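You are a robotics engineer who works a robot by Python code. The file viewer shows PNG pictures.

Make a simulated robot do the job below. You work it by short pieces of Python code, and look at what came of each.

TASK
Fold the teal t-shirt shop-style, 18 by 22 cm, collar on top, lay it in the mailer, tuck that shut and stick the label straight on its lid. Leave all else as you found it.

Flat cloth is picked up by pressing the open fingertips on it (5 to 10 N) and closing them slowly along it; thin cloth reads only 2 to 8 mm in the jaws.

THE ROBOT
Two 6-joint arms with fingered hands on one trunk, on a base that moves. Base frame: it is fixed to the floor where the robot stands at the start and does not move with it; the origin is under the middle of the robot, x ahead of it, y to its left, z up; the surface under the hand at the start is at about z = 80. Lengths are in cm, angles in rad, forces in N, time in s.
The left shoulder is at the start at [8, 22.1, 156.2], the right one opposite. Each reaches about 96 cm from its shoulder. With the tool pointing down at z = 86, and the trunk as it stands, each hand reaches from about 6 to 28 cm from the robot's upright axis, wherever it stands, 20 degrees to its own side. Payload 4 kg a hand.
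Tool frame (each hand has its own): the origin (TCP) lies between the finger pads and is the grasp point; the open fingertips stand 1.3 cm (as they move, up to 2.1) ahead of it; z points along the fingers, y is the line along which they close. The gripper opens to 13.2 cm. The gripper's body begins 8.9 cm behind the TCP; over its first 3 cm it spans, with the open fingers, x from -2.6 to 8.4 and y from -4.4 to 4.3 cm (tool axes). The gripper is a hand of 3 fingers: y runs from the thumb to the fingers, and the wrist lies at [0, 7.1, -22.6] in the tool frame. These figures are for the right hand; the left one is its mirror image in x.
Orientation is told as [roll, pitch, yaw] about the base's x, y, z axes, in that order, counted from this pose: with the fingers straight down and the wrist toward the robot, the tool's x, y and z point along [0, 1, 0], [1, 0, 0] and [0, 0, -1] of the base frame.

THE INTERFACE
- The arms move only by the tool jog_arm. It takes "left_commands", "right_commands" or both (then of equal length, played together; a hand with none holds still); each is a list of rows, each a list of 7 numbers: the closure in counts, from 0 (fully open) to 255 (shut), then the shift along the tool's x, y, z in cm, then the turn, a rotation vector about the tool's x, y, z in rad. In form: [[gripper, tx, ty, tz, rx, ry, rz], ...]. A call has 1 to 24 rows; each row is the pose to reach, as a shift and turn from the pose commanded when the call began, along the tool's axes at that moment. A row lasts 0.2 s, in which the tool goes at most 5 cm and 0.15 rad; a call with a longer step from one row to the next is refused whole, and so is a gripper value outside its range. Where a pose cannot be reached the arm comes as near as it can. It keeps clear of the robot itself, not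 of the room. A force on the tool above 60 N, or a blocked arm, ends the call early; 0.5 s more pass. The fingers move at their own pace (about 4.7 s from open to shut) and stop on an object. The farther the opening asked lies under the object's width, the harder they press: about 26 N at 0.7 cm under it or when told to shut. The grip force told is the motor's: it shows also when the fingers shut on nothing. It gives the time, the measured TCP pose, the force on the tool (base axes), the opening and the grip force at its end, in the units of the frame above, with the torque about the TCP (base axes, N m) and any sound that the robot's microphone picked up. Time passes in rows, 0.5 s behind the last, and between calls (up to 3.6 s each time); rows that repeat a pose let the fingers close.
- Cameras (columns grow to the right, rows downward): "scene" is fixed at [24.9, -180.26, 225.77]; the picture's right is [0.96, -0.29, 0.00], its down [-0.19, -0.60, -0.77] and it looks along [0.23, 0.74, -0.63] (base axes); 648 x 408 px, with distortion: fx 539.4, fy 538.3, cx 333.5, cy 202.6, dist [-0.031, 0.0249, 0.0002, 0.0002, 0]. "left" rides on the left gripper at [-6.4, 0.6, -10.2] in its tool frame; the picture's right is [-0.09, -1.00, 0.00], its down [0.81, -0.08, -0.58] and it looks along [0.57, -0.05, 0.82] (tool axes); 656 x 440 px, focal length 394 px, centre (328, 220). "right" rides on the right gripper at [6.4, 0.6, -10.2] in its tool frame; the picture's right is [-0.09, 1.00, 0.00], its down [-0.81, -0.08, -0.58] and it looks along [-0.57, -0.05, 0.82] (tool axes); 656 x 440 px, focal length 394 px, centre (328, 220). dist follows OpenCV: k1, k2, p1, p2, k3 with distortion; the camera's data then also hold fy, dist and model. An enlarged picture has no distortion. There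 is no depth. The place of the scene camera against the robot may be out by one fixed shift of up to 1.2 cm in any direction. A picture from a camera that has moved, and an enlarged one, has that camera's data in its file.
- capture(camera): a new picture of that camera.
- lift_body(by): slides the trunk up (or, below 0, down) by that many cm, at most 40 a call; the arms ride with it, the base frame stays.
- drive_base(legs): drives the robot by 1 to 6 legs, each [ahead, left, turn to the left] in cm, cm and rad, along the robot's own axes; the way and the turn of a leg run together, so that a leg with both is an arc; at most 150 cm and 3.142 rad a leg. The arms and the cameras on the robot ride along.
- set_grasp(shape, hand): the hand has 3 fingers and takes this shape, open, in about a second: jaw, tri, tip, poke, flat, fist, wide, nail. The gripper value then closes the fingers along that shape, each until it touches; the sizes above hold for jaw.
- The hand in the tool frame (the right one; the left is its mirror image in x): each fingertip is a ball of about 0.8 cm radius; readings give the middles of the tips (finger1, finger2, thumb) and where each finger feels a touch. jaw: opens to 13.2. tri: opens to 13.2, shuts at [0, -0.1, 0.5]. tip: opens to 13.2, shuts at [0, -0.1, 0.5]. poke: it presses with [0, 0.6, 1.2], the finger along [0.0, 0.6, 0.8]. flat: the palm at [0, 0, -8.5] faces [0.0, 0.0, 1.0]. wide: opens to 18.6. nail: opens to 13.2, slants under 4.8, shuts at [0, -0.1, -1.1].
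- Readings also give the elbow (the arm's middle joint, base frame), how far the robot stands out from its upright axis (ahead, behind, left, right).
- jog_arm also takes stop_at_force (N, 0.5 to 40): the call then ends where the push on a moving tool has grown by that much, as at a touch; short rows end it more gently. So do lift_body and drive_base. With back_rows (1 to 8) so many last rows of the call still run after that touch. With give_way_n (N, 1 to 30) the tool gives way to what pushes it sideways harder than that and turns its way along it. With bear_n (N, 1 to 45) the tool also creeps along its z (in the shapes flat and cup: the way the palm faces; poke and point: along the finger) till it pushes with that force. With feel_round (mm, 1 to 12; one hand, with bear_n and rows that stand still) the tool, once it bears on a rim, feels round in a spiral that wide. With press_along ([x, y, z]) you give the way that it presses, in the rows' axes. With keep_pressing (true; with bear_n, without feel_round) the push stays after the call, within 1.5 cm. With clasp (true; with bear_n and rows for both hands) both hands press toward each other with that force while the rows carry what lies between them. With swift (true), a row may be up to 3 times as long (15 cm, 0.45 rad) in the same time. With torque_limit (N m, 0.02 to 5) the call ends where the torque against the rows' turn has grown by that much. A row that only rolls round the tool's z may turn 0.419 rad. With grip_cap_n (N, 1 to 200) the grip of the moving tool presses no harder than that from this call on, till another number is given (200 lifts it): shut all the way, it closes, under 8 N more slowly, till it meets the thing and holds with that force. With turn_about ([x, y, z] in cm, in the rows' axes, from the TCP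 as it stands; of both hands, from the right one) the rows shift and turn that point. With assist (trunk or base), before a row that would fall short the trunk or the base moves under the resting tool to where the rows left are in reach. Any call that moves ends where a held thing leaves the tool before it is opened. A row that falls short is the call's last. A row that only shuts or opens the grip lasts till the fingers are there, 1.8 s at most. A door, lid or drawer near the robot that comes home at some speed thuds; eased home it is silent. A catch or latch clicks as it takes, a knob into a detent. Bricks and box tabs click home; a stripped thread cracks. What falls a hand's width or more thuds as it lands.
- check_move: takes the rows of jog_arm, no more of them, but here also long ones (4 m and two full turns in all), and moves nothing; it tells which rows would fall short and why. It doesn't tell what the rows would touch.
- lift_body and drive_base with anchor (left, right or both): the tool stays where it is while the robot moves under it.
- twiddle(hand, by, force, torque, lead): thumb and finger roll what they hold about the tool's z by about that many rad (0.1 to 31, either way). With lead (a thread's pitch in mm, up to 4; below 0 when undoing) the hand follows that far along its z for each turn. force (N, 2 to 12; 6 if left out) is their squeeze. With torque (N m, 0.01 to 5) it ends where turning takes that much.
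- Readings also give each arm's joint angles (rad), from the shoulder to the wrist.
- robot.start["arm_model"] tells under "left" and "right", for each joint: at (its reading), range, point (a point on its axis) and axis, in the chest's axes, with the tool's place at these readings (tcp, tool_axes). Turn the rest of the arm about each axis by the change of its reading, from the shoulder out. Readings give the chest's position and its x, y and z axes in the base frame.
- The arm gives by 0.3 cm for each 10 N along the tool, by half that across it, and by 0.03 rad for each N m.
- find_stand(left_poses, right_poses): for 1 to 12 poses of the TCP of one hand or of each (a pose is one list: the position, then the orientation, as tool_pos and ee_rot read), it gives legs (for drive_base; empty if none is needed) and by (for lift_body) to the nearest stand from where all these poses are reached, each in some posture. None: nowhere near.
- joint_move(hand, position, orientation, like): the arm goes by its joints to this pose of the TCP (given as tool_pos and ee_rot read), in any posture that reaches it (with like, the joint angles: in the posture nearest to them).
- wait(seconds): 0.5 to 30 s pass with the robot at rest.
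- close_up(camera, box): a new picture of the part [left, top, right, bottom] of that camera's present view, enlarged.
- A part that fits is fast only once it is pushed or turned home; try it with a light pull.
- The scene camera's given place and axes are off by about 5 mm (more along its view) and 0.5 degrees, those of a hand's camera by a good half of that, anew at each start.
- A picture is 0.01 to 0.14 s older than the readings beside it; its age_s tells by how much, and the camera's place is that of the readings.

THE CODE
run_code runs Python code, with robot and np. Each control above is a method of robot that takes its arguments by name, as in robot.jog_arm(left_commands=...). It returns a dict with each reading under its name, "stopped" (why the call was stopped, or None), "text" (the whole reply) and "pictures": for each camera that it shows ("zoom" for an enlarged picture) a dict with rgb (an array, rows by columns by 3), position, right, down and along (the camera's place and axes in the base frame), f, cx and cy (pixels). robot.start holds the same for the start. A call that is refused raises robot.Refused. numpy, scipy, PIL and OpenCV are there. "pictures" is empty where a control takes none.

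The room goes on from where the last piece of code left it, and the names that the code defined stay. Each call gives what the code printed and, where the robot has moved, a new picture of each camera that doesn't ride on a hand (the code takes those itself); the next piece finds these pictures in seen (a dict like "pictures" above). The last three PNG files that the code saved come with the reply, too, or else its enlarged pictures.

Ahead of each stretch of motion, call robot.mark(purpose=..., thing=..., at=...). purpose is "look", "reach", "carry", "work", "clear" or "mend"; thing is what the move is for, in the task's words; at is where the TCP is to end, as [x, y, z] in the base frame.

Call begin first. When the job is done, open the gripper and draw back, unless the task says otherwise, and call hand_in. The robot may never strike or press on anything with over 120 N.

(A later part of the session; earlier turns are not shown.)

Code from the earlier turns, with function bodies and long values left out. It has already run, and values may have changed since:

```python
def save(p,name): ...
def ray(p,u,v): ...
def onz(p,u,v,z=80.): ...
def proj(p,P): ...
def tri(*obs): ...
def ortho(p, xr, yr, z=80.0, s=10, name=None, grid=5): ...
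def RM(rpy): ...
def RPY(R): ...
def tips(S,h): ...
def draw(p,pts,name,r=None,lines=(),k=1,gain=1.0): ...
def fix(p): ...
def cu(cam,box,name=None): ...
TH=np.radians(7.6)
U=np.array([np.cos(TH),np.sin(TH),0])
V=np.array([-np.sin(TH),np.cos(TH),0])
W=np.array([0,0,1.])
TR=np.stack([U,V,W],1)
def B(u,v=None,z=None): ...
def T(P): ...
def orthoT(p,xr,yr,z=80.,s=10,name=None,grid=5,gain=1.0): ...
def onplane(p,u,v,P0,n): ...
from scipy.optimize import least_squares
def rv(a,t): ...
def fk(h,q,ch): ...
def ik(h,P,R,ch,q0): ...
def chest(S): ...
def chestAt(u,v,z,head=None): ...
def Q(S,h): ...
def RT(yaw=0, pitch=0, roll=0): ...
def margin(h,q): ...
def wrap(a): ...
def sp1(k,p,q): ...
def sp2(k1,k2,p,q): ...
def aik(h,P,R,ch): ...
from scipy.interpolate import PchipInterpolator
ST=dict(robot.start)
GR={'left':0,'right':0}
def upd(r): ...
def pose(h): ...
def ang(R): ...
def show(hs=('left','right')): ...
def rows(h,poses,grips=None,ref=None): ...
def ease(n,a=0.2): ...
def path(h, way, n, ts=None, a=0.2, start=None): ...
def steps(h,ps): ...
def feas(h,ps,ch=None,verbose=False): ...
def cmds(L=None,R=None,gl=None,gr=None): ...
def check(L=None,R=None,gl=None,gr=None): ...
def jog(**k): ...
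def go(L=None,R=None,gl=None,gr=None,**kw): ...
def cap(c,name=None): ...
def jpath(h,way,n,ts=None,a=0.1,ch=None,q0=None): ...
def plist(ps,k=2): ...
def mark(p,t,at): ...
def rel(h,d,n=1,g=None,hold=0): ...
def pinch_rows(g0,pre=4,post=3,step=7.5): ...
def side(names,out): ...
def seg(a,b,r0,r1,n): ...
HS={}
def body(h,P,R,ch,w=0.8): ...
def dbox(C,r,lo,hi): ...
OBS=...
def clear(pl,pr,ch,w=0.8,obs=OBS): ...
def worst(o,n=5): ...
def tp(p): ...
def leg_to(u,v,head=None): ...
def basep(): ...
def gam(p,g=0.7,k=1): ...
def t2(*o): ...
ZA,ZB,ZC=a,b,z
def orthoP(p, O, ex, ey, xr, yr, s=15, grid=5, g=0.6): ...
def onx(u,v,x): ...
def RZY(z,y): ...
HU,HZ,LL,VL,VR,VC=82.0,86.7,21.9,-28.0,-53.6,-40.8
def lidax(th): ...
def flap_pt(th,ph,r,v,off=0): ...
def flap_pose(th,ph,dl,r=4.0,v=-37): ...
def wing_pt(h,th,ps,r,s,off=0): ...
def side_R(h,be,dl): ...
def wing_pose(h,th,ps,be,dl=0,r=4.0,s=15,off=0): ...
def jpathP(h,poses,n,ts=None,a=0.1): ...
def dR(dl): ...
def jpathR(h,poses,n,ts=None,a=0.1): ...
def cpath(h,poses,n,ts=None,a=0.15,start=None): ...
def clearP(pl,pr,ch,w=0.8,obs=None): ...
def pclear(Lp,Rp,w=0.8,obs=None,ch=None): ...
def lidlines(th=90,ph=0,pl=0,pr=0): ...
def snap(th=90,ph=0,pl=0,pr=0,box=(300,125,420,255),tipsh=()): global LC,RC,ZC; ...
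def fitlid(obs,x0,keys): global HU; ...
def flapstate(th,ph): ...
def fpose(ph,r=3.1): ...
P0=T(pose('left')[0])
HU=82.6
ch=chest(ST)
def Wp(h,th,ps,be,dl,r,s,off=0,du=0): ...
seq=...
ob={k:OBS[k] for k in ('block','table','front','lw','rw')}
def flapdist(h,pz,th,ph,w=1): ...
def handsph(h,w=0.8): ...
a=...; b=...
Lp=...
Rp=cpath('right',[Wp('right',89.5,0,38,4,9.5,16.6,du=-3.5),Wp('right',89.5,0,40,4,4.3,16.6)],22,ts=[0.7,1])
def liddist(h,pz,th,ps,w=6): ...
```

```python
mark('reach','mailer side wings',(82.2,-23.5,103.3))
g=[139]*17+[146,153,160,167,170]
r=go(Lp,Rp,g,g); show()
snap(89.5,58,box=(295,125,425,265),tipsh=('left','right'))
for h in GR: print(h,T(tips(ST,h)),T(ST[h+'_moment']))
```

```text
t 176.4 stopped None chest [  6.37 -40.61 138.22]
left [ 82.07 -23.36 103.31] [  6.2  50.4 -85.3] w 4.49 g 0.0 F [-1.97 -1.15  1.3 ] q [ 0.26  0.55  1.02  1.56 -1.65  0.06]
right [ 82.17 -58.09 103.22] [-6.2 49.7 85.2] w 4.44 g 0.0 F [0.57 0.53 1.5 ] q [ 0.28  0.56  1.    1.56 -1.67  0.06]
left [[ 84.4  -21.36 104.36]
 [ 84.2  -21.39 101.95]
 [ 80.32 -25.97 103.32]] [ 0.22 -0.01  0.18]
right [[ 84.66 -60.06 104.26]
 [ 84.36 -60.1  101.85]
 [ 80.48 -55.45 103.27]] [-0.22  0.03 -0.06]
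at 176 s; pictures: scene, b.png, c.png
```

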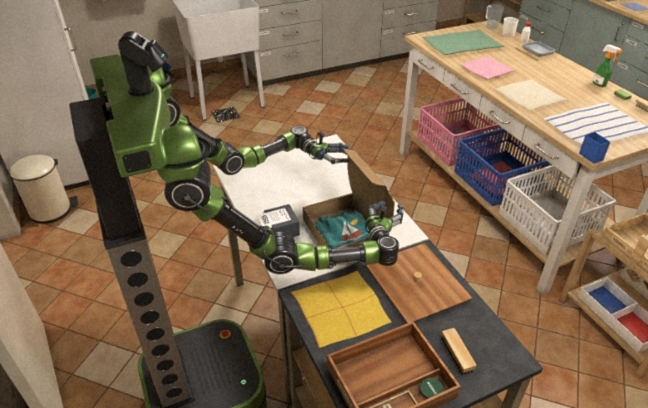

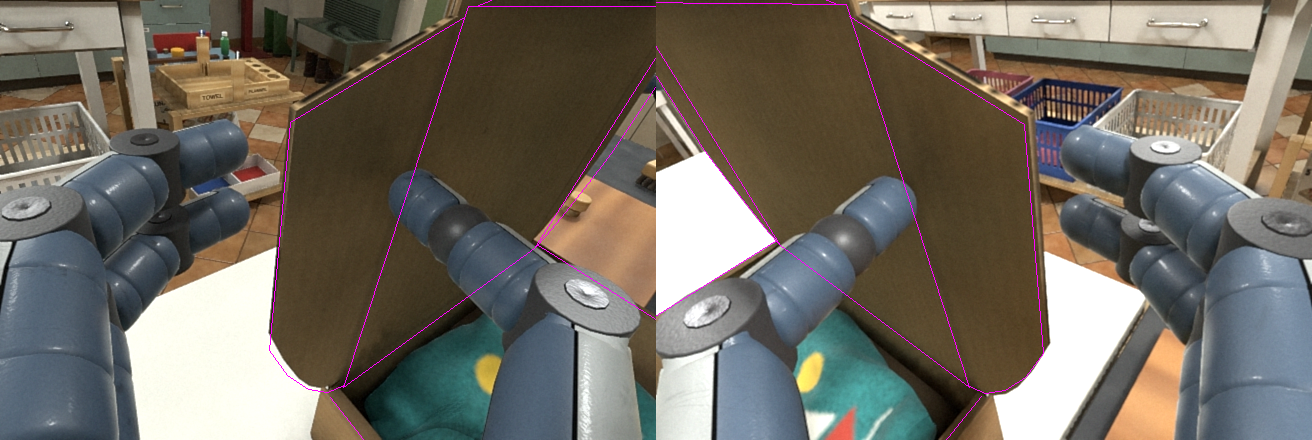

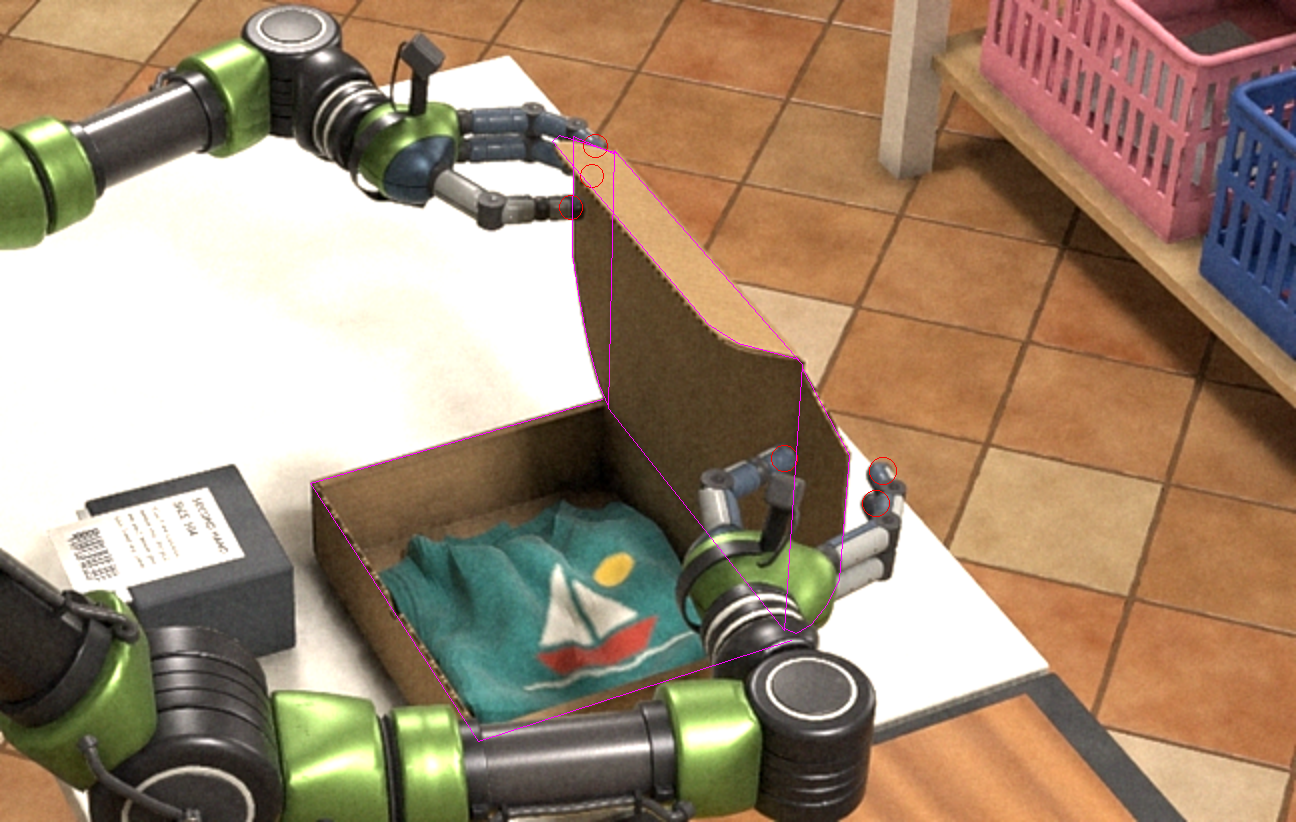

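```python
mark('work','mailer side wings, fold them in',(78,-28.8,103))
FB={h:T(ST[h+'_ft_force']) for h in GR}
def both(sq,n,ts=None,a=0.15):
    K=np.array(sq,float); ts=np.linspace(0,1,len(K)) if ts is None else ts; X=PchipInterpolator(ts,K)(np.clip(ease(n,a),0,1))
    return [Wp('left',*x) for x in X],[Wp('right',*x) for x in X]
Lp,Rp=both([(89.5,0,40,4,4.25,16.6),(89.5,0,40,4,4.1,16.6),(89.5,7,40,4,4.05,16.6)],9,a=0)
g=list(np.linspace(170,255,9)[1:])+[255]
r=go(Lp,Rp,g,g,grip_cap_n=18); show()
for h in GR: print(h,T(tips(ST,h)),T(ST[h+'_ft_force'])-FB[h])
Lp,Rp=both([(89.5,7,40,4,4.05,16.6),(89.3,25,22,4,4.0,16.6),(89,50,0,4,4.0,16.6)],11)
r=go(Lp,Rp); show()
for h in GR: print(h,T(tips(ST,h)),T(ST[h+'_ft_force'])-FB[h])
snap(89,58,48,48,box=(295,125,425,265),tipsh=())
```

```text
t 179.9 stopped None chest [  6.37 -40.62 138.22]
left [ 81.69 -23.76 103.32] [  6.1  49.4 -85.4] w 1.16 g 17.9 F [-2.07  1.08  1.6 ] q [ 0.26  0.55  1.02  1.56 -1.67  0.06]
right [ 81.65 -57.94 103.33] [-6.  49.5 85.3] w 1.17 g 17.9 F [ 0.83 -1.32  1.7 ] q [ 0.28  0.54  1.04  1.56 -1.68  0.07]
left [[ 82.66 -23.32 104.42]
 [ 82.62 -23.28 102.07]
 [ 81.22 -24.35 103.31]] [-0.11  2.23  0.3 ]
right [[ 82.61 -58.51 104.44]
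 [ 82.58 -58.53 102.08]
 [ 81.26 -57.4  103.31]] [ 0.26 -1.85  0.2 ]
t 182.7 stopped None chest [  6.18 -40.61 138.22]
left [ 78.85 -25.45 103.33] [93.1 86.2  2.9] w 1.05 g 17.5 F [-0.36  0.35  4.1 ] q [-0.01  0.12  1.67  1.26 -0.74  0.41]
right [ 78.84 -56.09 103.33] [-93.3  86.1  -3.1] w 0.85 g 17.6 F [-0.86 -0.39  2.5 ] q [ 0.02  0.11  1.68  1.26 -0.75  0.42]
left [[ 79.31 -24.54 104.46]
 [ 79.14 -24.48 102.19]
 [ 78.93 -26.22 103.38]] [1.61 1.5  2.8 ]
right [[ 79.26 -57.05 104.46]
 [ 79.15 -57.19 102.11]
 [ 78.89 -55.42 103.28]] [-1.43 -0.92  1.  ]
at 183 s; pictures: scene, b.png, c.png
```

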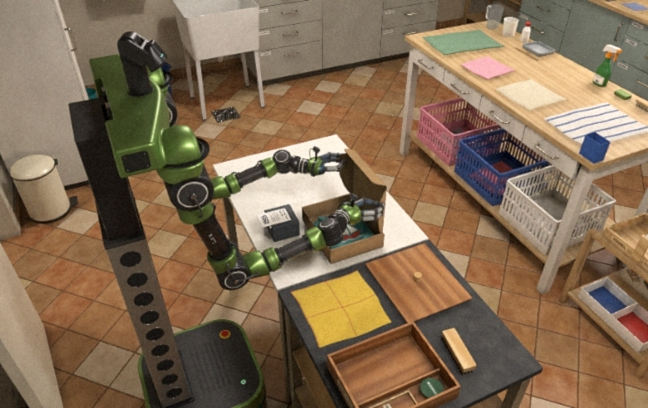

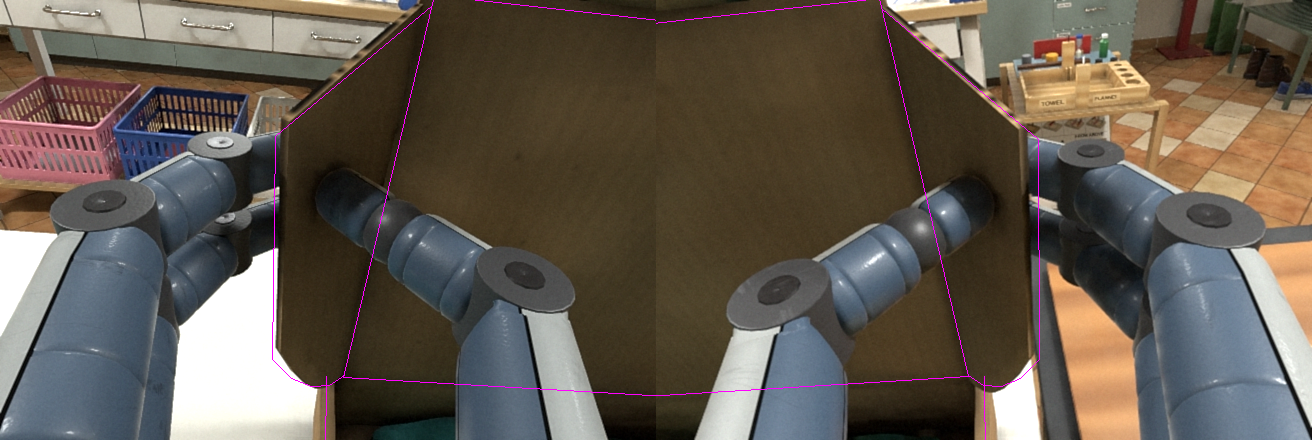

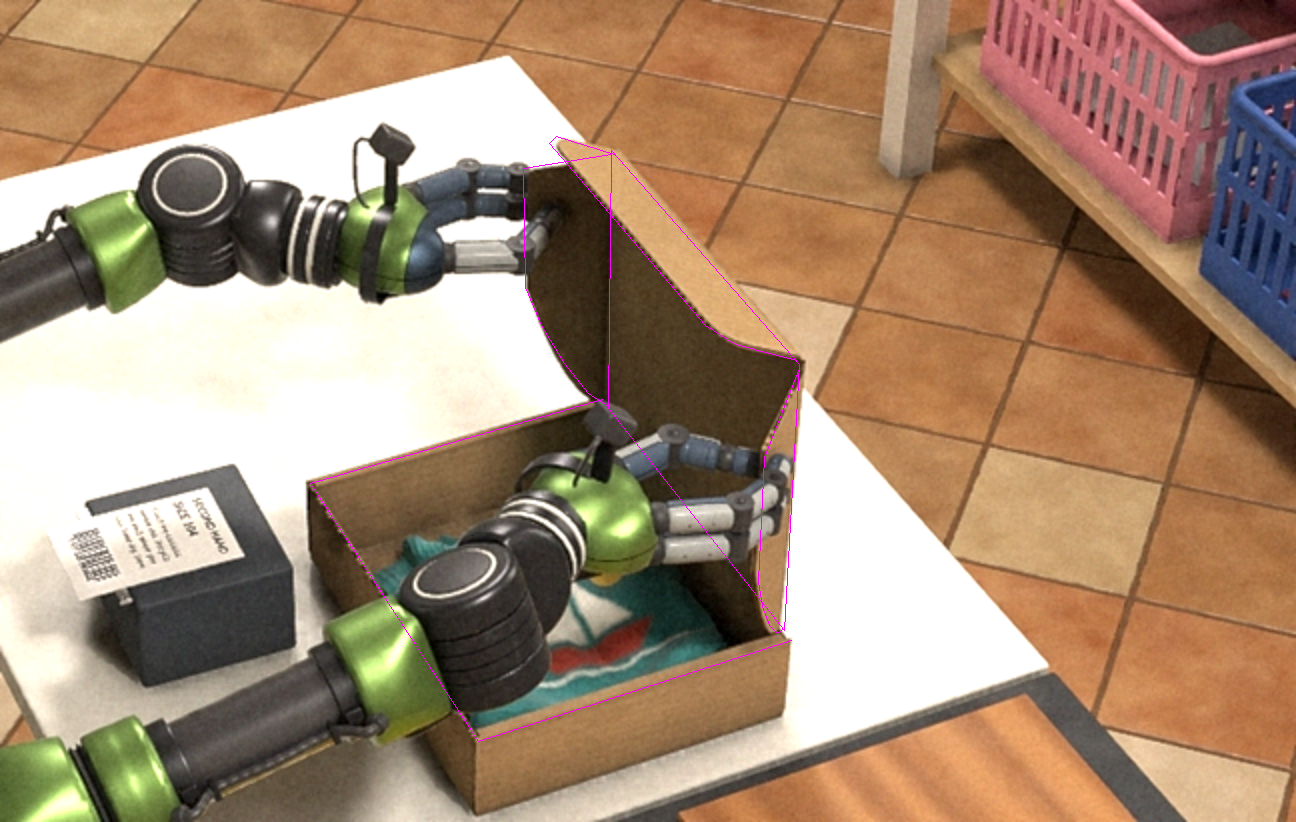

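```python
HU=82.45
Lp,Rp=both([(89.5,50,0,4,4.0,16.6),(88.5,75,-5,4,4.0,16.5),(86,101,3,5,4.0,16.4)],11)
r=go(Lp,Rp); show()
for h in GR: print(h,T(tips(ST,h)),T(ST[h+'_ft_force'])-FB[h])
snap(86,58,97,97,box=(295,125,425,265),tipsh=())
```

```text
t 185.6 stopped None chest [  6.05 -40.6  138.23]
left [ 77.03 -28.59 103.01] [ 62.6  84.6 -27.6] w 0.78 g 18.2 F [-0.85  4.25  5.7 ] q [-0.06  0.08  1.71  1.23 -0.74  0.45]
right [ 77.   -52.99 103.01] [-63.3  84.5  26.9] w 0.59 g 18.2 F [-3.09 -4.23  5.7 ] q [-0.03  0.07  1.72  1.23 -0.76  0.46]
left [[ 77.44 -27.92 104.2 ]
 [ 77.19 -27.96 101.78]
 [ 77.22 -29.41 102.99]] [1.12 5.4  4.4 ]
right [[ 77.43 -53.89 104.2 ]
 [ 77.23 -53.8  101.76]
 [ 77.33 -52.3  103.  ]] [-3.66 -4.76  4.2 ]
at 186 s; pictures: scene, b.png, c.png
```

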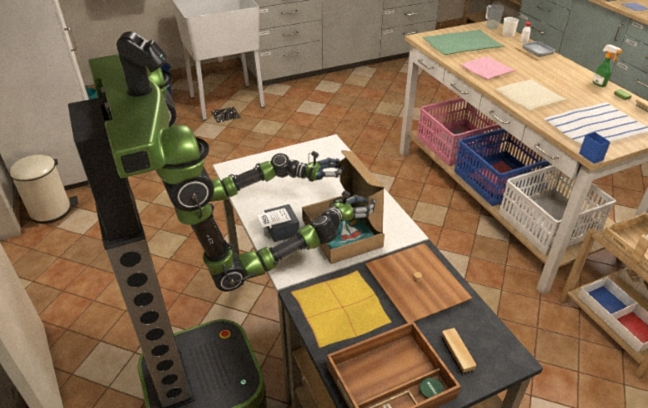

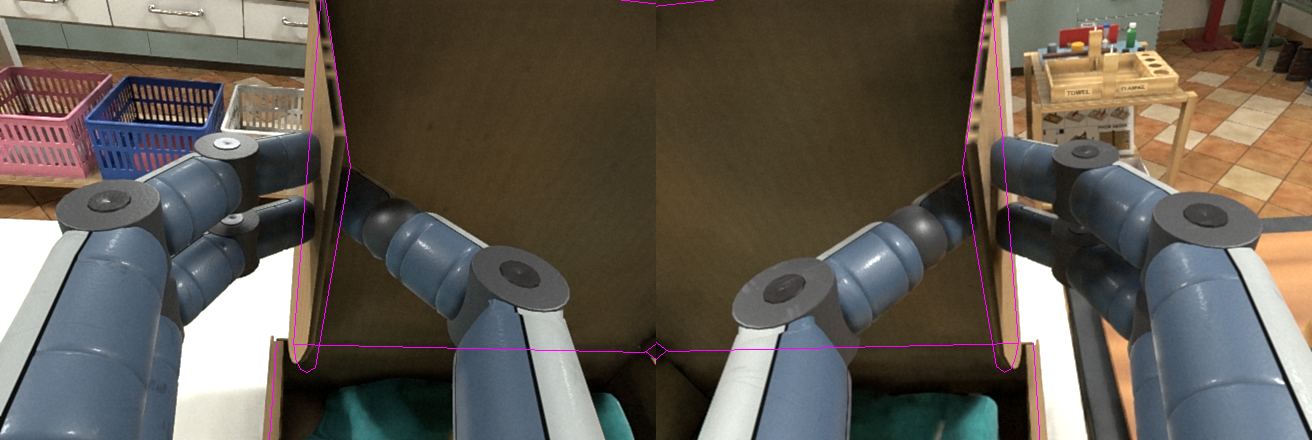

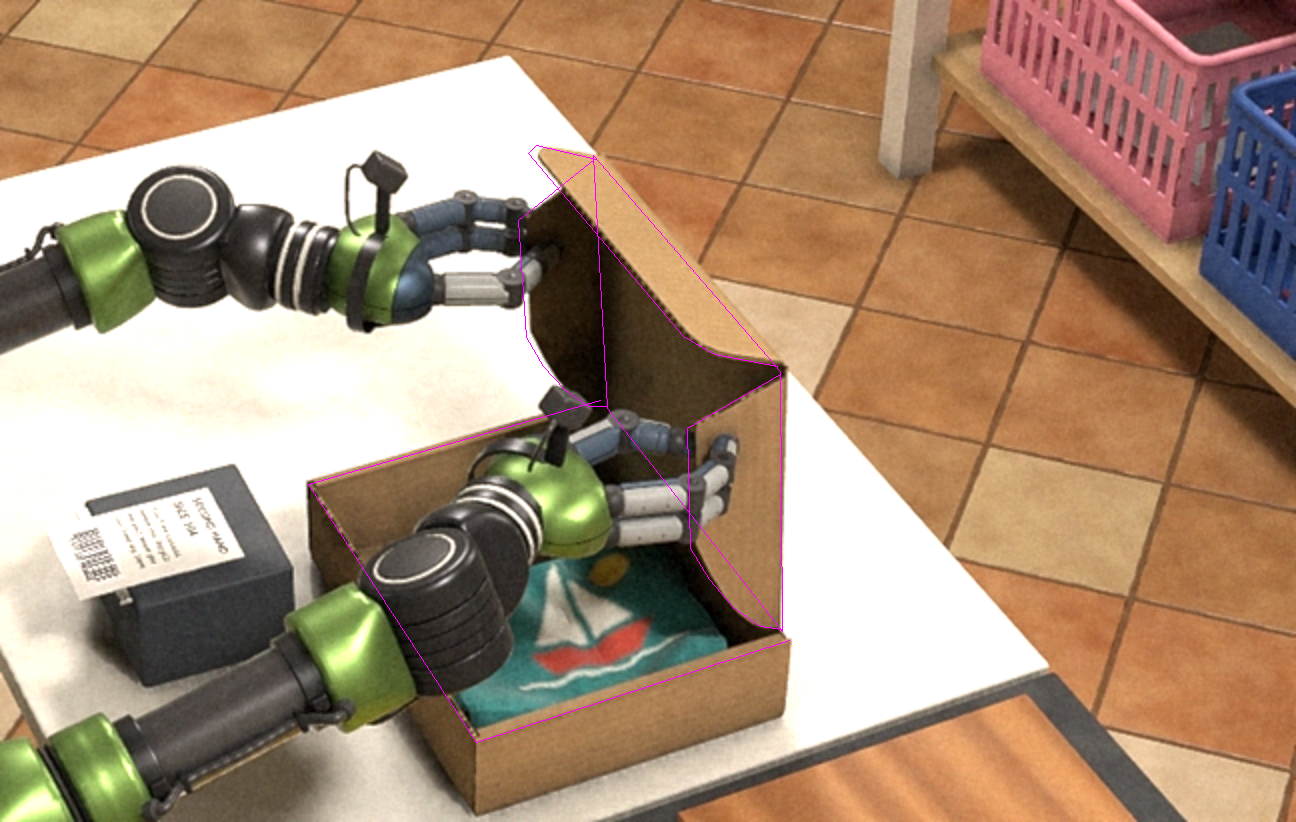

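```python
mark('work','mailer lid, lower it with the wings inside',(66,-28.7,90))
HU=82.4
Lp,Rp=both([(86,101,3,5,4.0,16.4),(70,102,12,3,4.0,16.25),(48,102,20,7,4.0,16.2)],14)
print(steps('left',Lp),feas('left',Lp).min(),feas('right',Rp).min())
r=go(Lp,Rp,grip_cap_n=14); show()
for h in GR: print(h,T(tips(ST,h)),T(ST[h+'_ft_force'])-FB[h])
snap(48.5,58,97,97,box=(285,150,415,270),tipsh=())
```

```text
(np.float64(1.0900255858684127), 0.027147645146690238) 0.8439439311122598 0.8195560788004459
t 189.1 stopped None chest [  6.01 -40.6  138.22]
left [ 68.32 -28.6   96.12] [ 19.5  69.1 -71.8] w 0.71 g 13.8 F [-2.22  6.05  3.8 ] q [ 0.11 -0.06  1.67  1.49 -1.17  0.18]
right [ 68.36 -53.03  96.2 ] [-19.5  69.   71.9] w 0.73 g 14.2 F [-2.17 -6.47  4.  ] q [ 0.14 -0.06  1.68  1.49 -1.19  0.18]
left [[ 69.08 -27.82  97.23]
 [ 68.86 -28.02  94.78]
 [ 68.33 -29.59  96.13]] [-0.25  7.2   2.5 ]
right [[ 69.25 -53.92  97.29]
 [ 68.91 -53.83  94.89]
 [ 68.23 -52.39  96.2 ]] [-2.75 -7.    2.5 ]
at 189 s; pictures: scene, b.png, c.png
```

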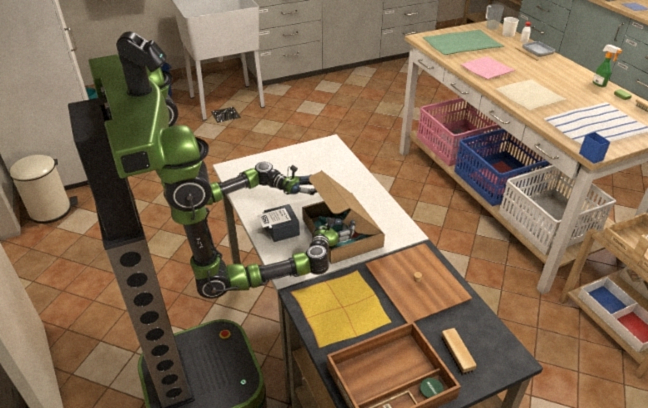

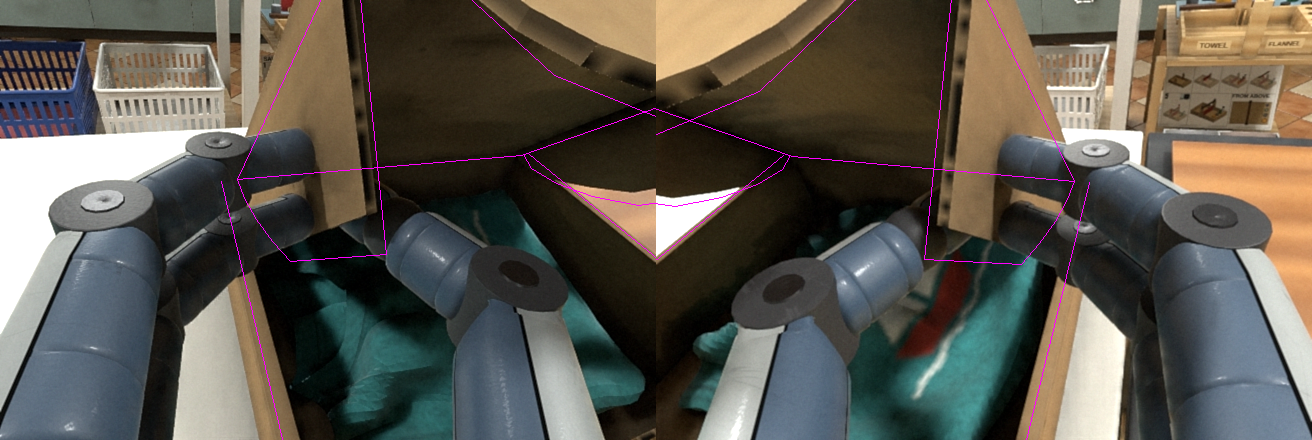

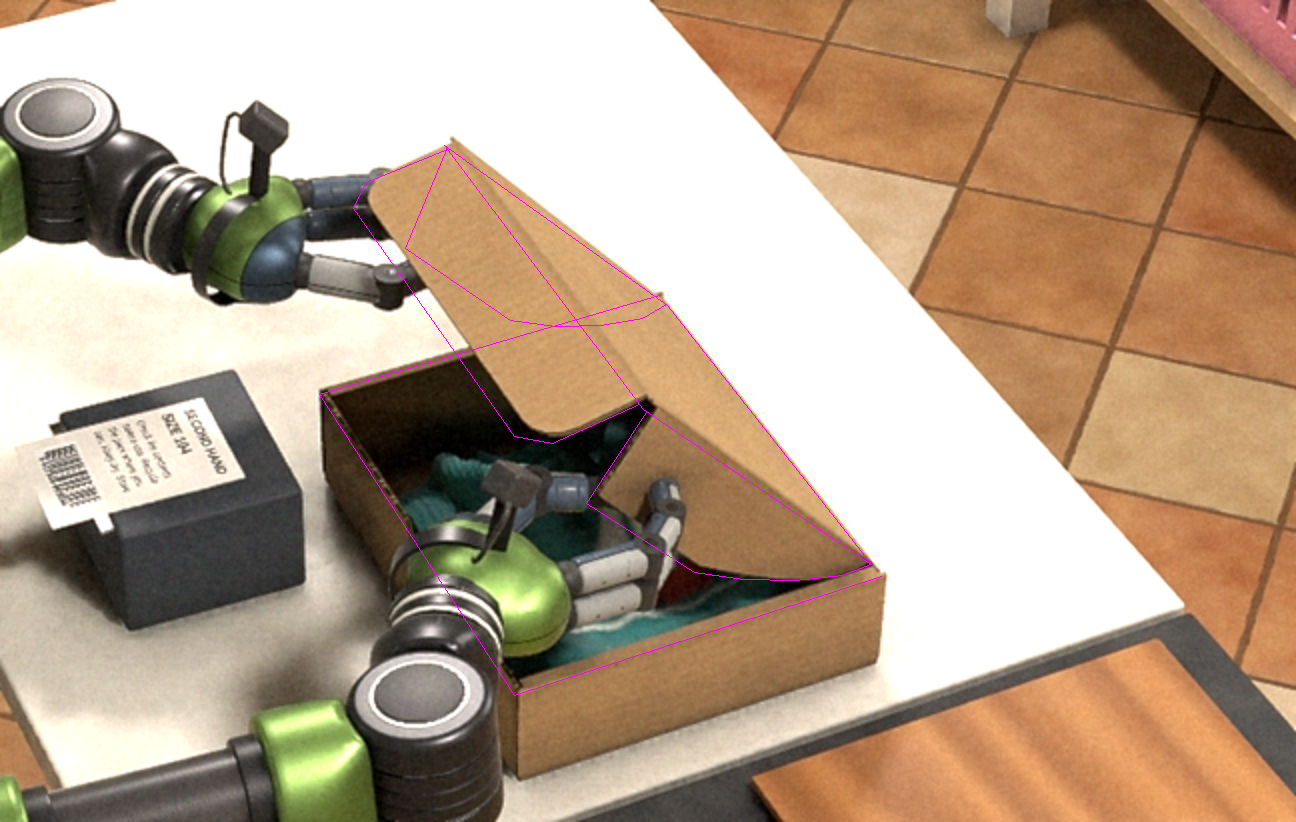

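```python
Lp,Rp=both([(49.6,101,20,7,4.4,16.1),(39,100,25,7.5,4.45,16.05),(27.5,98,29,9,4.5,16.0)],11)
print(T(Lp[0][0]),T(Lp[-1][0])); pclear(Lp,Rp,0.8,ob); print([flapdist('left',p,t_,58) for p,t_ in zip(Lp[-1:],(28,))])
r=go(Lp,Rp,grip_cap_n=20,stop_at_force=14); show()
for h in GR: print(h,T(tips(ST,h)),T(ST[h+'_ft_force'])-FB[h])
snap(28,58,97,97,box=(285,165,405,270),tipsh=())
```

```text
[ 68.2  -28.71  95.97] [ 65.85 -28.46  90.18]
{'Llw': 1.0, 'Rrw': 1.0, 'Lblock': 1.2, 'Lfront': 3.0, 'Rfront': 3.0, 'qR': 5.9, 'qL': 6.1} [0.7  0.02] [0.7  0.02]
[1.7]
t 192.3 stopped None chest [  6.05 -40.61 138.23]
left [ 65.83 -28.33  90.18] [ 18.3  60.2 -73.7] w 0.78 g 20.0 F [-0.51  9.05  2.3 ] q [ 0.19 -0.02  1.48  1.53 -1.39  0.04]
right [ 65.85 -53.31  90.21] [-18.   60.6  74. ] w 0.83 g 20.1 F [-0.91 -8.35  3.7 ] q [ 0.22 -0.03  1.48  1.53 -1.4   0.03]
left [[ 66.69 -27.55  91.25]
 [ 66.46 -27.71  88.9 ]
 [ 65.62 -29.08  90.13]] [ 1.46 10.2   1.  ]
right [[ 66.81 -54.1   91.29]
 [ 66.66 -53.91  88.9 ]
 [ 65.63 -52.7   90.22]] [-1.49 -8.88  2.2 ]
at 192 s; pictures: scene, b.png, c.png
```

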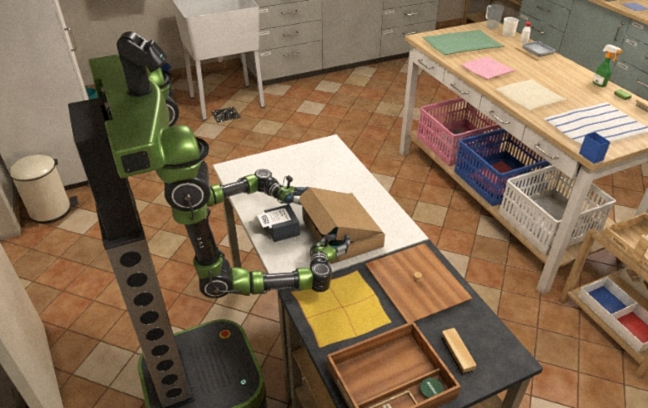

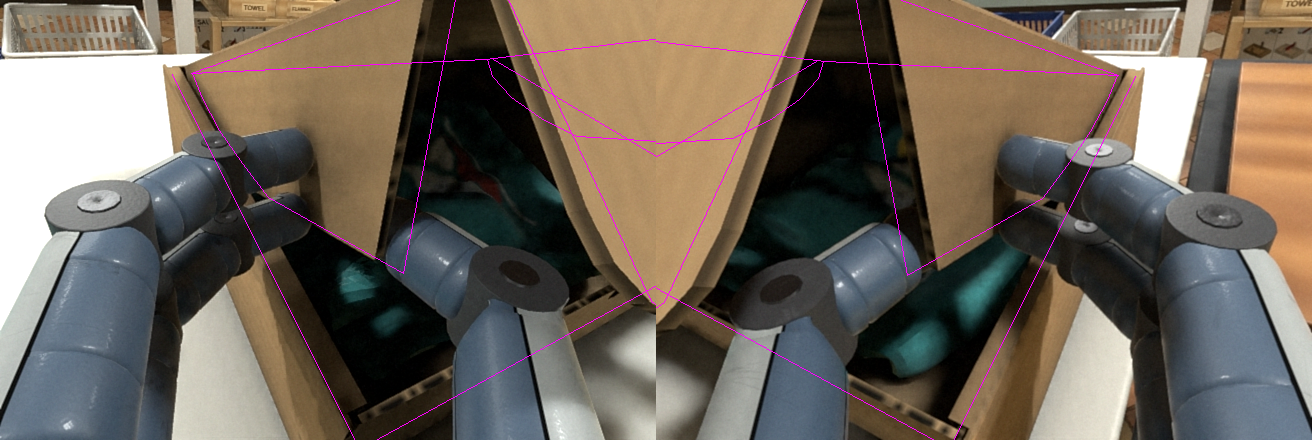

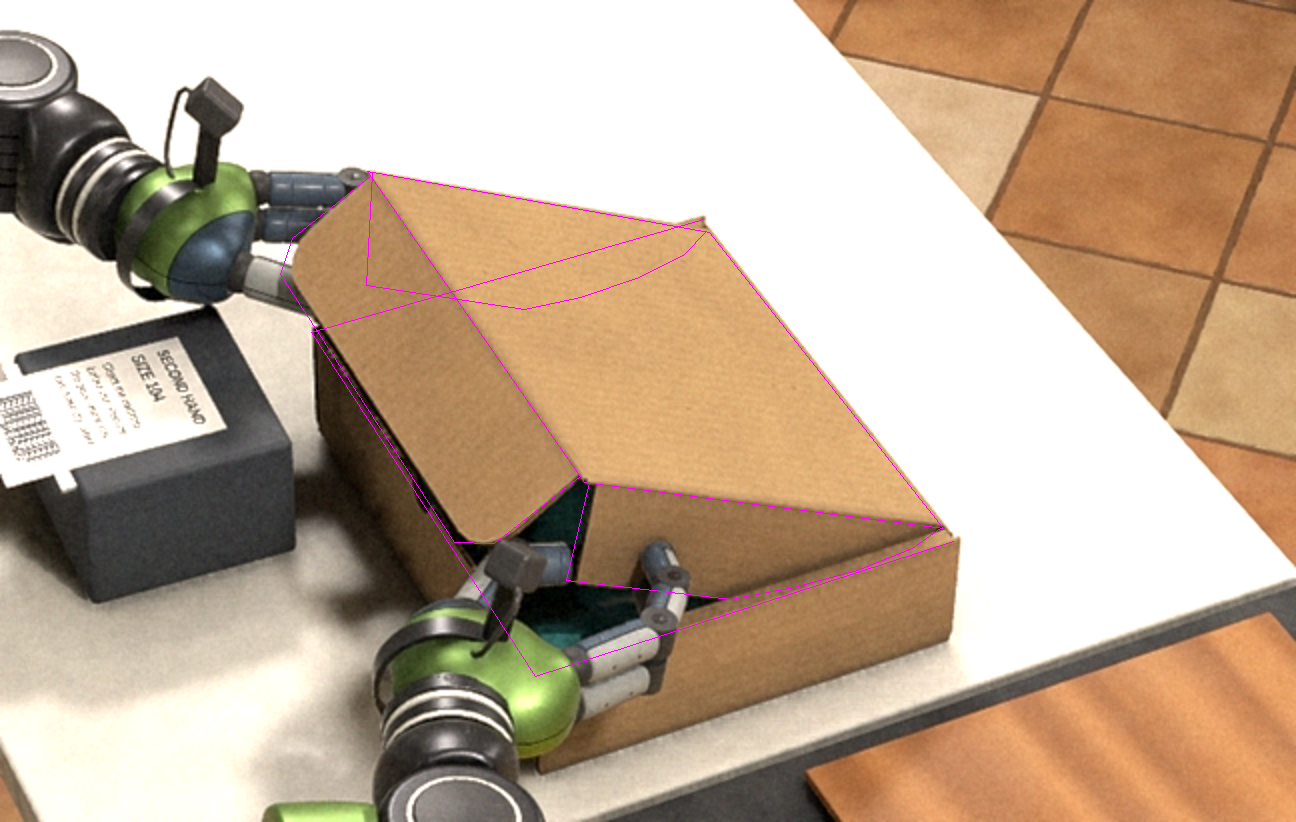

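```python
HU=82.5
OBS.update(front=((HU-22.3,-54.6,80),(HU-22.0,-26.9,86.8)),lw=((HU-22.3,-27.7,80),(HU,-26.9,86.8)),rw=((HU-22.3,-54.6,80),(HU,-53.9,86.8)))
ob={k:OBS[k] for k in ('block','table','front','lw','rw')}
def lidpts(th,ph,ps):
    d,n=lidax(th)
    A=[np.array([HU,v,HZ])+s_*d for v in np.linspace(VR,VL,40) for s_ in np.linspace(0,LL,40)]
    F=[flap_pt(th,ph,rr,v) for rr in np.linspace(0,6.5,12) for v in np.linspace(VR+.45+max(0,rr-5),VL-.45-max(0,rr-5),40)]
    Wg=[wing_pt(h,th,ps,rr,s_) for h in GR for rr in np.linspace(0,6,13) for s_ in np.linspace(9,21.6-2.3*rr/6,25)]
    return dict(lid=np.array(A),flap=np.array(F),wing=np.array(Wg))
def pdist(h,pz,pts,w):
    C,r,_=body(h,*pz,ch,w); return {k:round(float((np.linalg.norm(C[:,None]-p[None],axis=2)-r[:,None]).min()-0.15),1) for k,p in pts.items()}
TIP0={'left':np.array([[-1.2,0.8,0.45],[1.2,0.8,0.45],[0,-0.85,0.4]])}; TIP0['right']=TIP0['left']
def press_pose(h,th,s,v,R,gap=0):
    d,n=lidax(th); t=T(TIP0[h]@R.T); i=np.argmin(t@n)
    return B(np.array([HU,v,HZ])+s*d+(0.95+gap)*n-t[i]),R
PL0,RL0=pose('left'); PR0,RR0=pose('right'); pl=T(PL0); pr=T(PR0)
RPL=side_R('left',15,72)
Lp1=cpath('left',[(B(pl+[0,0.6,0]),RL0),(B(pl+[-1.2,0.65,0.1]),RL0),(B(pl+[-5,0.8,0.5]),RL0),(B(pl+[-7,3.5,1.2]),RL0),(B(pl+[-6.5,7,4.5]),side_R('left',27,20))],14,ts=[0.25,0.4,0.62,0.8,1],a=0.05)
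pts=lidpts(28,58,90); ws=[0.8,1.3,1.9,2.4]+[2.8]*10
for p,w in zip(Lp1,ws): print(T(p[0]),pdist('left',p,pts,w),worst(clearP(p,(PR0,RR0),ch,w,ob),2))
Lp2=cpath('left',[(B(62,-23,101.5),side_R('left',22,45)),press_pose('left',28,14.5,-37,RPL,3.5),press_pose('left',28,14.5,-37,RPL,0.6)],14,ts=[0.35,0.78,1],a=0.1,start=Lp1[-1])
for p in Lp2: print(T(p[0]),pdist('left',p,pts,1.5),worst(clearP(p,(PR0,RR0),ch,1.5,ob),2))
```

```text
[ 65.86 -28.11  90.18] {'lid': 2.4, 'flap': 1.8, 'wing': -0.2} {'Llw': 1.2, 'Rrw': 1.3}
[ 65.87 -27.88  90.18] {'lid': 2.5, 'flap': 1.8, 'wing': 0.2} {'Llw': 1.2, 'Rrw': 1.3}
[ 65.86 -27.75  90.18] {'lid': 2.6, 'flap': 1.8, 'wing': 0.6} {'Rrw': 1.2, 'Llw': 1.3}
[ 65.76 -27.72  90.19] {'lid': 2.7, 'flap': 1.7, 'wing': 0.7} {'Rrw': 1.2, 'Llw': 1.3}
[ 65.15 -27.7   90.23] {'lid': 3.0, 'flap': 1.5, 'wing': 0.9} {'Rrw': 1.3, 'Llw': 1.4}
[ 64.31 -27.67  90.31] {'lid': 3.3, 'flap': 1.2, 'wing': 0.9} {'Rrw': 1.3, 'Llw': 1.5}
[ 63.03 -27.65  90.42] {'lid': 3.8, 'flap': 1.2, 'wing': 0.9} {'Rrw': 1.3, 'Llw': 1.6}
[ 61.6  -27.6   90.57] {'lid': 4.3, 'flap': 1.4, 'wing': 1.2} {'Rrw': 1.3, 'Llw': 1.8}
[ 60.4  -27.36  90.75] {'lid': 4.7, 'flap': 1.4, 'wing': 1.5} {'Rrw': 1.3, 'Llw': 2.0}
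[ 59.3  -26.24  90.99] {'lid': 5.5, 'flap': 1.8, 'wing': 3.0} {'Rrw': 1.3, 'Lblock': 2.3}
[ 58.83 -24.88  91.36] {'lid': 6.3, 'flap': 2.4, 'wing': 3.7} {'Rrw': 1.3, 'Lblock': 2.9}
[ 58.98 -23.7   92.13] {'lid': 6.1, 'flap': 2.6, 'wing': 4.0} {'Rrw': 1.3, 'Rfront': 3.1}
[ 59.17 -22.38  93.46] {'lid': 5.7, 'flap': 3.1, 'wing': 4.7} {'Rrw': 1.3, 'Rfront': 3.1}
[ 59.33 -21.33  94.68] {'lid': 5.7, 'flap': 4.0, 'wing': 5.3} {'Rrw': 1.3, 'Rfront': 3.1}
[ 59.38 -21.35  95.89] {'lid': 5.6, 'flap': 4.7, 'wing': 5.6} {'Rrw': 1.3, 'Rfront': 3.1}
[ 59.71 -21.54  98.04] {'lid': 5.3, 'flap': 5.1, 'wing': 5.4} {'Rrw': 1.3, 'Rfront': 3.1}
[ 60.31 -21.9   99.82] {'lid': 5.2, 'flap': 5.5, 'wing': 5.4} {'Rrw': 1.3, 'Rfront': 3.1}
[ 61.08 -22.39 101.03] {'lid': 5.2, 'flap': 5.5, 'wing': 5.4} {'Rrw': 1.3, 'Rfront': 3.1}
[ 61.95 -22.97 101.5 ] {'lid': 5.0, 'flap': 5.2, 'wing': 5.1} {'Rrw': 1.3, 'Rfront': 3.1}
[ 63.41 -24.52 101.36] {'lid': 3.9, 'flap': 4.1, 'wing': 4.0} {'Rrw': 1.3, 'Rfront': 3.1}
[ 65.75 -27.57 100.95] {'lid': 2.7, 'flap': 3.0, 'wing': 2.7} {'Rrw': 1.3, 'Rfront': 3.1}
[ 68.41 -31.27 100.35] {'lid': 3.0, 'flap': 4.0, 'wing': 3.4} {'Rrw': 1.3, 'Rfront': 3.1}
[ 70.82 -34.74  99.63] {'lid': 3.5, 'flap': 5.7, 'wing': 5.2} {'Rrw': 1.3, 'Rfront': 3.1}
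[ 72.41 -37.11  98.88] {'lid': 3.6, 'flap': 6.9, 'wing': 6.7} {'Rrw': 1.3, 'Rfront': 3.1}
[ 72.72 -37.69  98.15] {'lid': 3.1, 'flap': 7.0, 'wing': 6.8} {'Rrw': 1.3, 'Rfront': 3.1}
[ 72.56 -37.76  97.31] {'lid': 2.3, 'flap': 6.6, 'wing': 6.2} {'Rrw': 1.3, 'Rfront': 3.1}
[ 71.95 -37.73  96.37] {'lid': 1.2, 'flap': 5.7, 'wing': 5.3} {'Rrw': 1.3, 'Rfront': 3.1}
[ 71.37 -37.66  95.86] {'lid': 0.5, 'flap': 5.0, 'wing': 4.7} {'Rrw': 1.3, 'Rfront': 3.1}
at 192 s; pictures: none, as the robot has not moved
```

```python
mark('reach','mailer lid, hold it down from above',tuple(T(Lp2[-1][0])))
Rp=[(B(pr+[0,-0.42*min(1,(i+1)/3),0]),RR0) for i in range(14)]
gl=[235,222,210,200]+[200]*10
r=go(Lp1,Rp,gl,255); show()
snap(28,58,90,90,box=(285,165,405,270))
```

```text
t 195.7 stopped None chest [  6.09 -40.59 138.22]
left [ 59.53 -21.45  94.59] [ 38.   55.7 -56.6] w 2.87 g 0.0 F [-0.48  0.17  0.  ] q [ 0.42 -0.13  1.81  1.44 -1.66  0.43]
right [ 65.87 -53.42  90.07] [-18.1  59.7  73.7] w 0.73 g 20.2 F [ 0.71 -0.7   2.7 ] q [ 0.23 -0.02  1.48  1.52 -1.42  0.04]
at 196 s; pictures: scene, b.png, c.png
```

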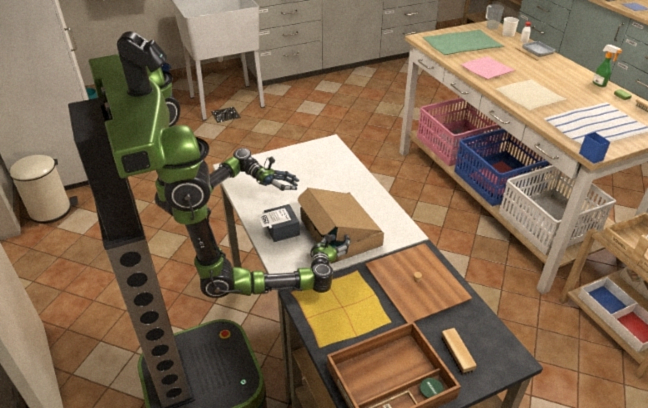

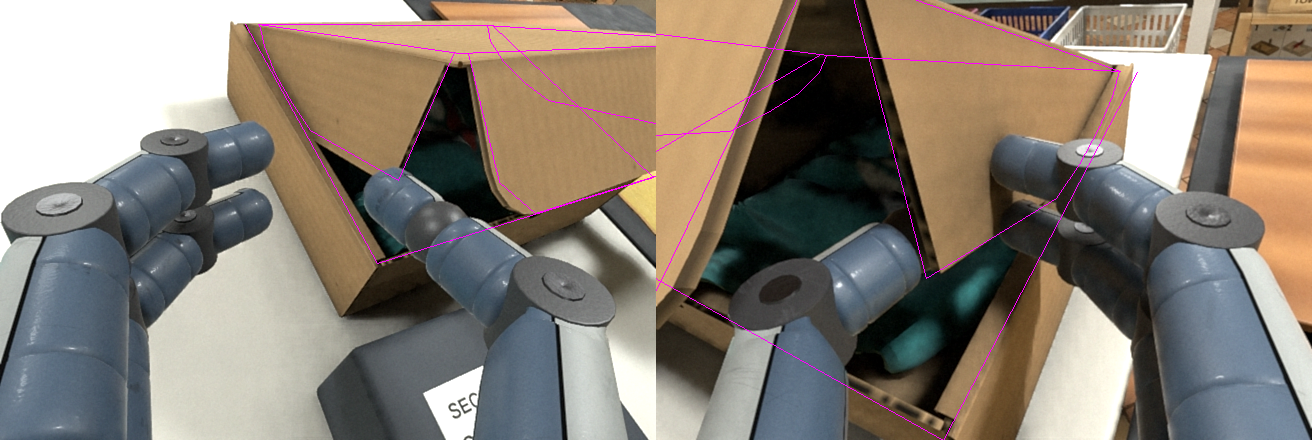

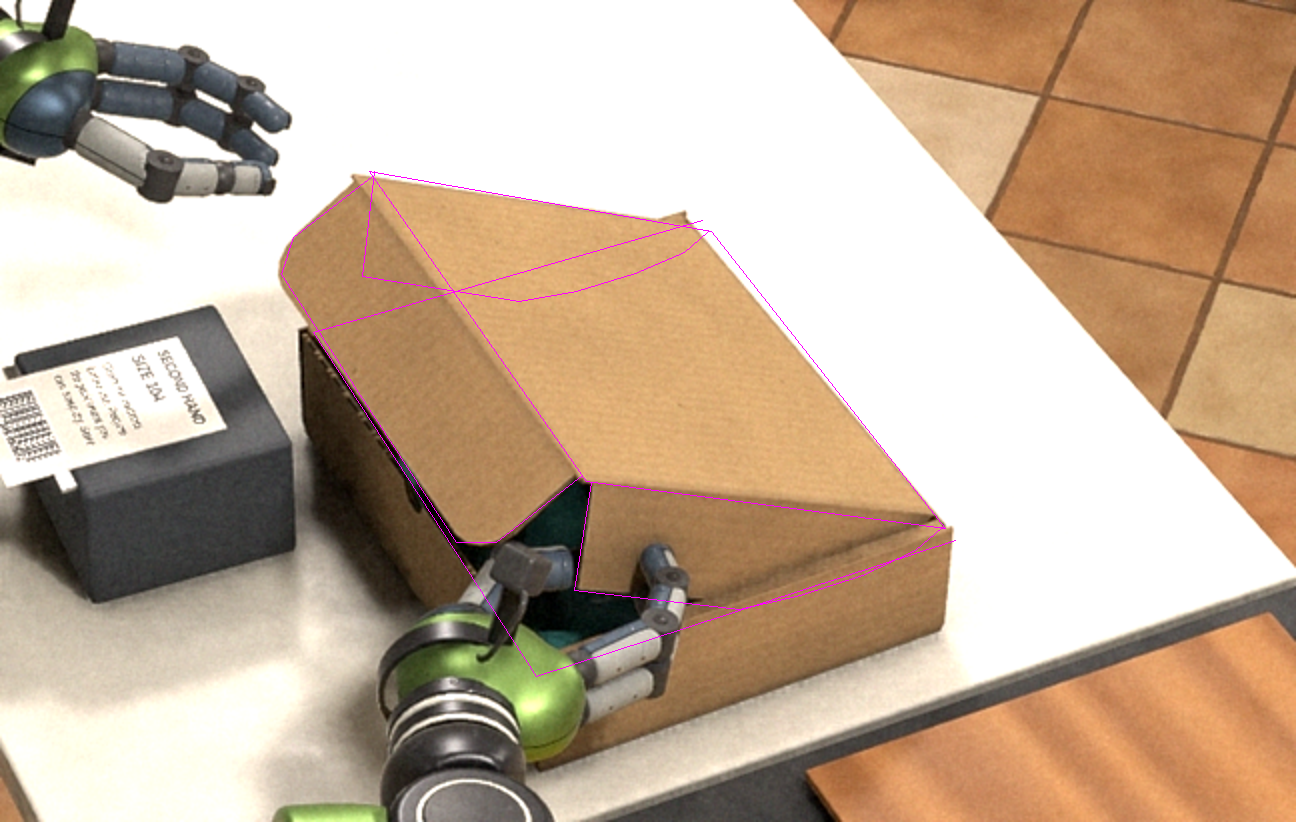

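```python
TH0=TH
def setframe(th):
    global TH,U,V,TR
    TH=th; U=np.array([np.cos(TH),np.sin(TH),0]); V=np.array([-np.sin(TH),np.cos(TH),0]); TR=np.stack([U,V,W],1)
def setbox(thd,hu,vc):
    global HU,VC,VL,VR
    setframe(np.radians(thd)); HU=hu; VC=vc; VL=vc+12.8; VR=vc-12.8
def cor(fb,lr,top): return np.array([HU+0.2 if fb=='b' else HU-22.3, VL+1.1 if lr=='l' else VR-1.1, HZ if top else 80.0])
def fitbox(obs,x0):
    def f(x):
        setbox(*x[:3]); e=[]
        for p,k,fn,u,v in obs:
            P=B(fn(x)); dist=(P-p['position'])@p['along']
            e+=list(((proj(p,P)+0.5)*k-0.5-np.array([u,v]))*dist/p['f']/k)
        return np.array(e)
    s=least_squares(f,x0); e=f(s.x); print(s.x.round(2),e.round(2)); return s.x
def lidc(th,lr): return np.array([HU,VL if lr=='l' else VR,HZ])+LL*lidax(th)[0]
obs=[(ZC,2,lambda x:cor('b','l',1),686,212),(ZC,2,lambda x:cor('b','r',1),951,528),(ZC,2,lambda x:cor('f','l',1),299,329),(ZC,2,lambda x:lidc(x[3],'l'),353,175),(ZC,2,lambda x:lidc(x[3],'r'),584,478),
(ZC,2,lambda x:cor('f','r',0),540,768),(ZC,2,lambda x:cor('b','r',0),943,630),(ZC,2,lambda x:cor('f','l',0),303,425),
(LC,1,lambda x:cor('f','l',1),375,268),(LC,1,lambda x:cor('f','l',0),343,316),(LC,1,lambda x:cor('b','l',1),231,22),(LC,1,lambda x:cor('b','l',0),227,98),(LC,1,lambda x:lidc(x[3],'l'),458,63),(RC,1,lambda x:cor('b','r',1),477,64)]
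x=fitbox(obs,[8.8,81.5,-42,27.5]); TL=x[3]
def T0(P): return np.asarray(P)@np.stack([np.array([np.cos(TH0),np.sin(TH0),0]),np.array([-np.sin(TH0),np.cos(TH0),0]),W],1)
def B0(p): return np.stack([np.array([np.cos(TH0),np.sin(TH0),0]),np.array([-np.sin(TH0),np.cos(TH0),0]),W],1)@np.array(p,float)
def setobs():
    global ob
    c=np.array([T(B0((u,v,80))) for u in (41.5,56) for v in (-35,-23.2)])
    OBS.update(front=((HU-22.3,VR-1.1,80),(HU-22.0,VL+1.1,86.8)),lw=((HU-22.3,VL+0.3,80),(HU,VL+1.1,86.8)),rw=((HU-22.3,VR-1.1,80),(HU,VR-0.3,86.8)),block=((c[:,0].min(),c[:,1].min(),80),(c[:,0].max(),c[:,1].max(),87.6)),table=((36,-130,76),(101,27,80.5)))
    ob={k:OBS[k] for k in ('block','table','front','lw','rw')}
setobs(); show(); snap(TL,58,90,90,box=(285,165,405,270))
```

```text
[  9.02  81.39 -41.86  27.38] [ 0.22 -0.05  0.17 -0.04  0.18  0.05  0.14 -0.17 -0.01 -0.01 -0.03  0.13
  0.17 -0.16  0.23  0.17  0.    0.24 -0.17  0.31  0.25  0.32  0.27 -0.08
 -0.1   0.17 -0.55  0.28]
t 195.7 stopped None chest [  5.09 -40.73 138.22]
left [ 58.98 -22.92  94.59] [ 36.7  54.5 -57.7] w 2.87 g 0.0 F [-0.48  0.18  0.  ] q [ 0.42 -0.13  1.81  1.44 -1.66  0.43]
right [ 64.53 -55.04  90.07] [-19.   61.1  72.9] w 0.73 g 20.2 F [ 0.7  -0.72  2.7 ] q [ 0.23 -0.02  1.48  1.52 -1.42  0.04]
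at 196 s; pictures: b.png, c.png
```

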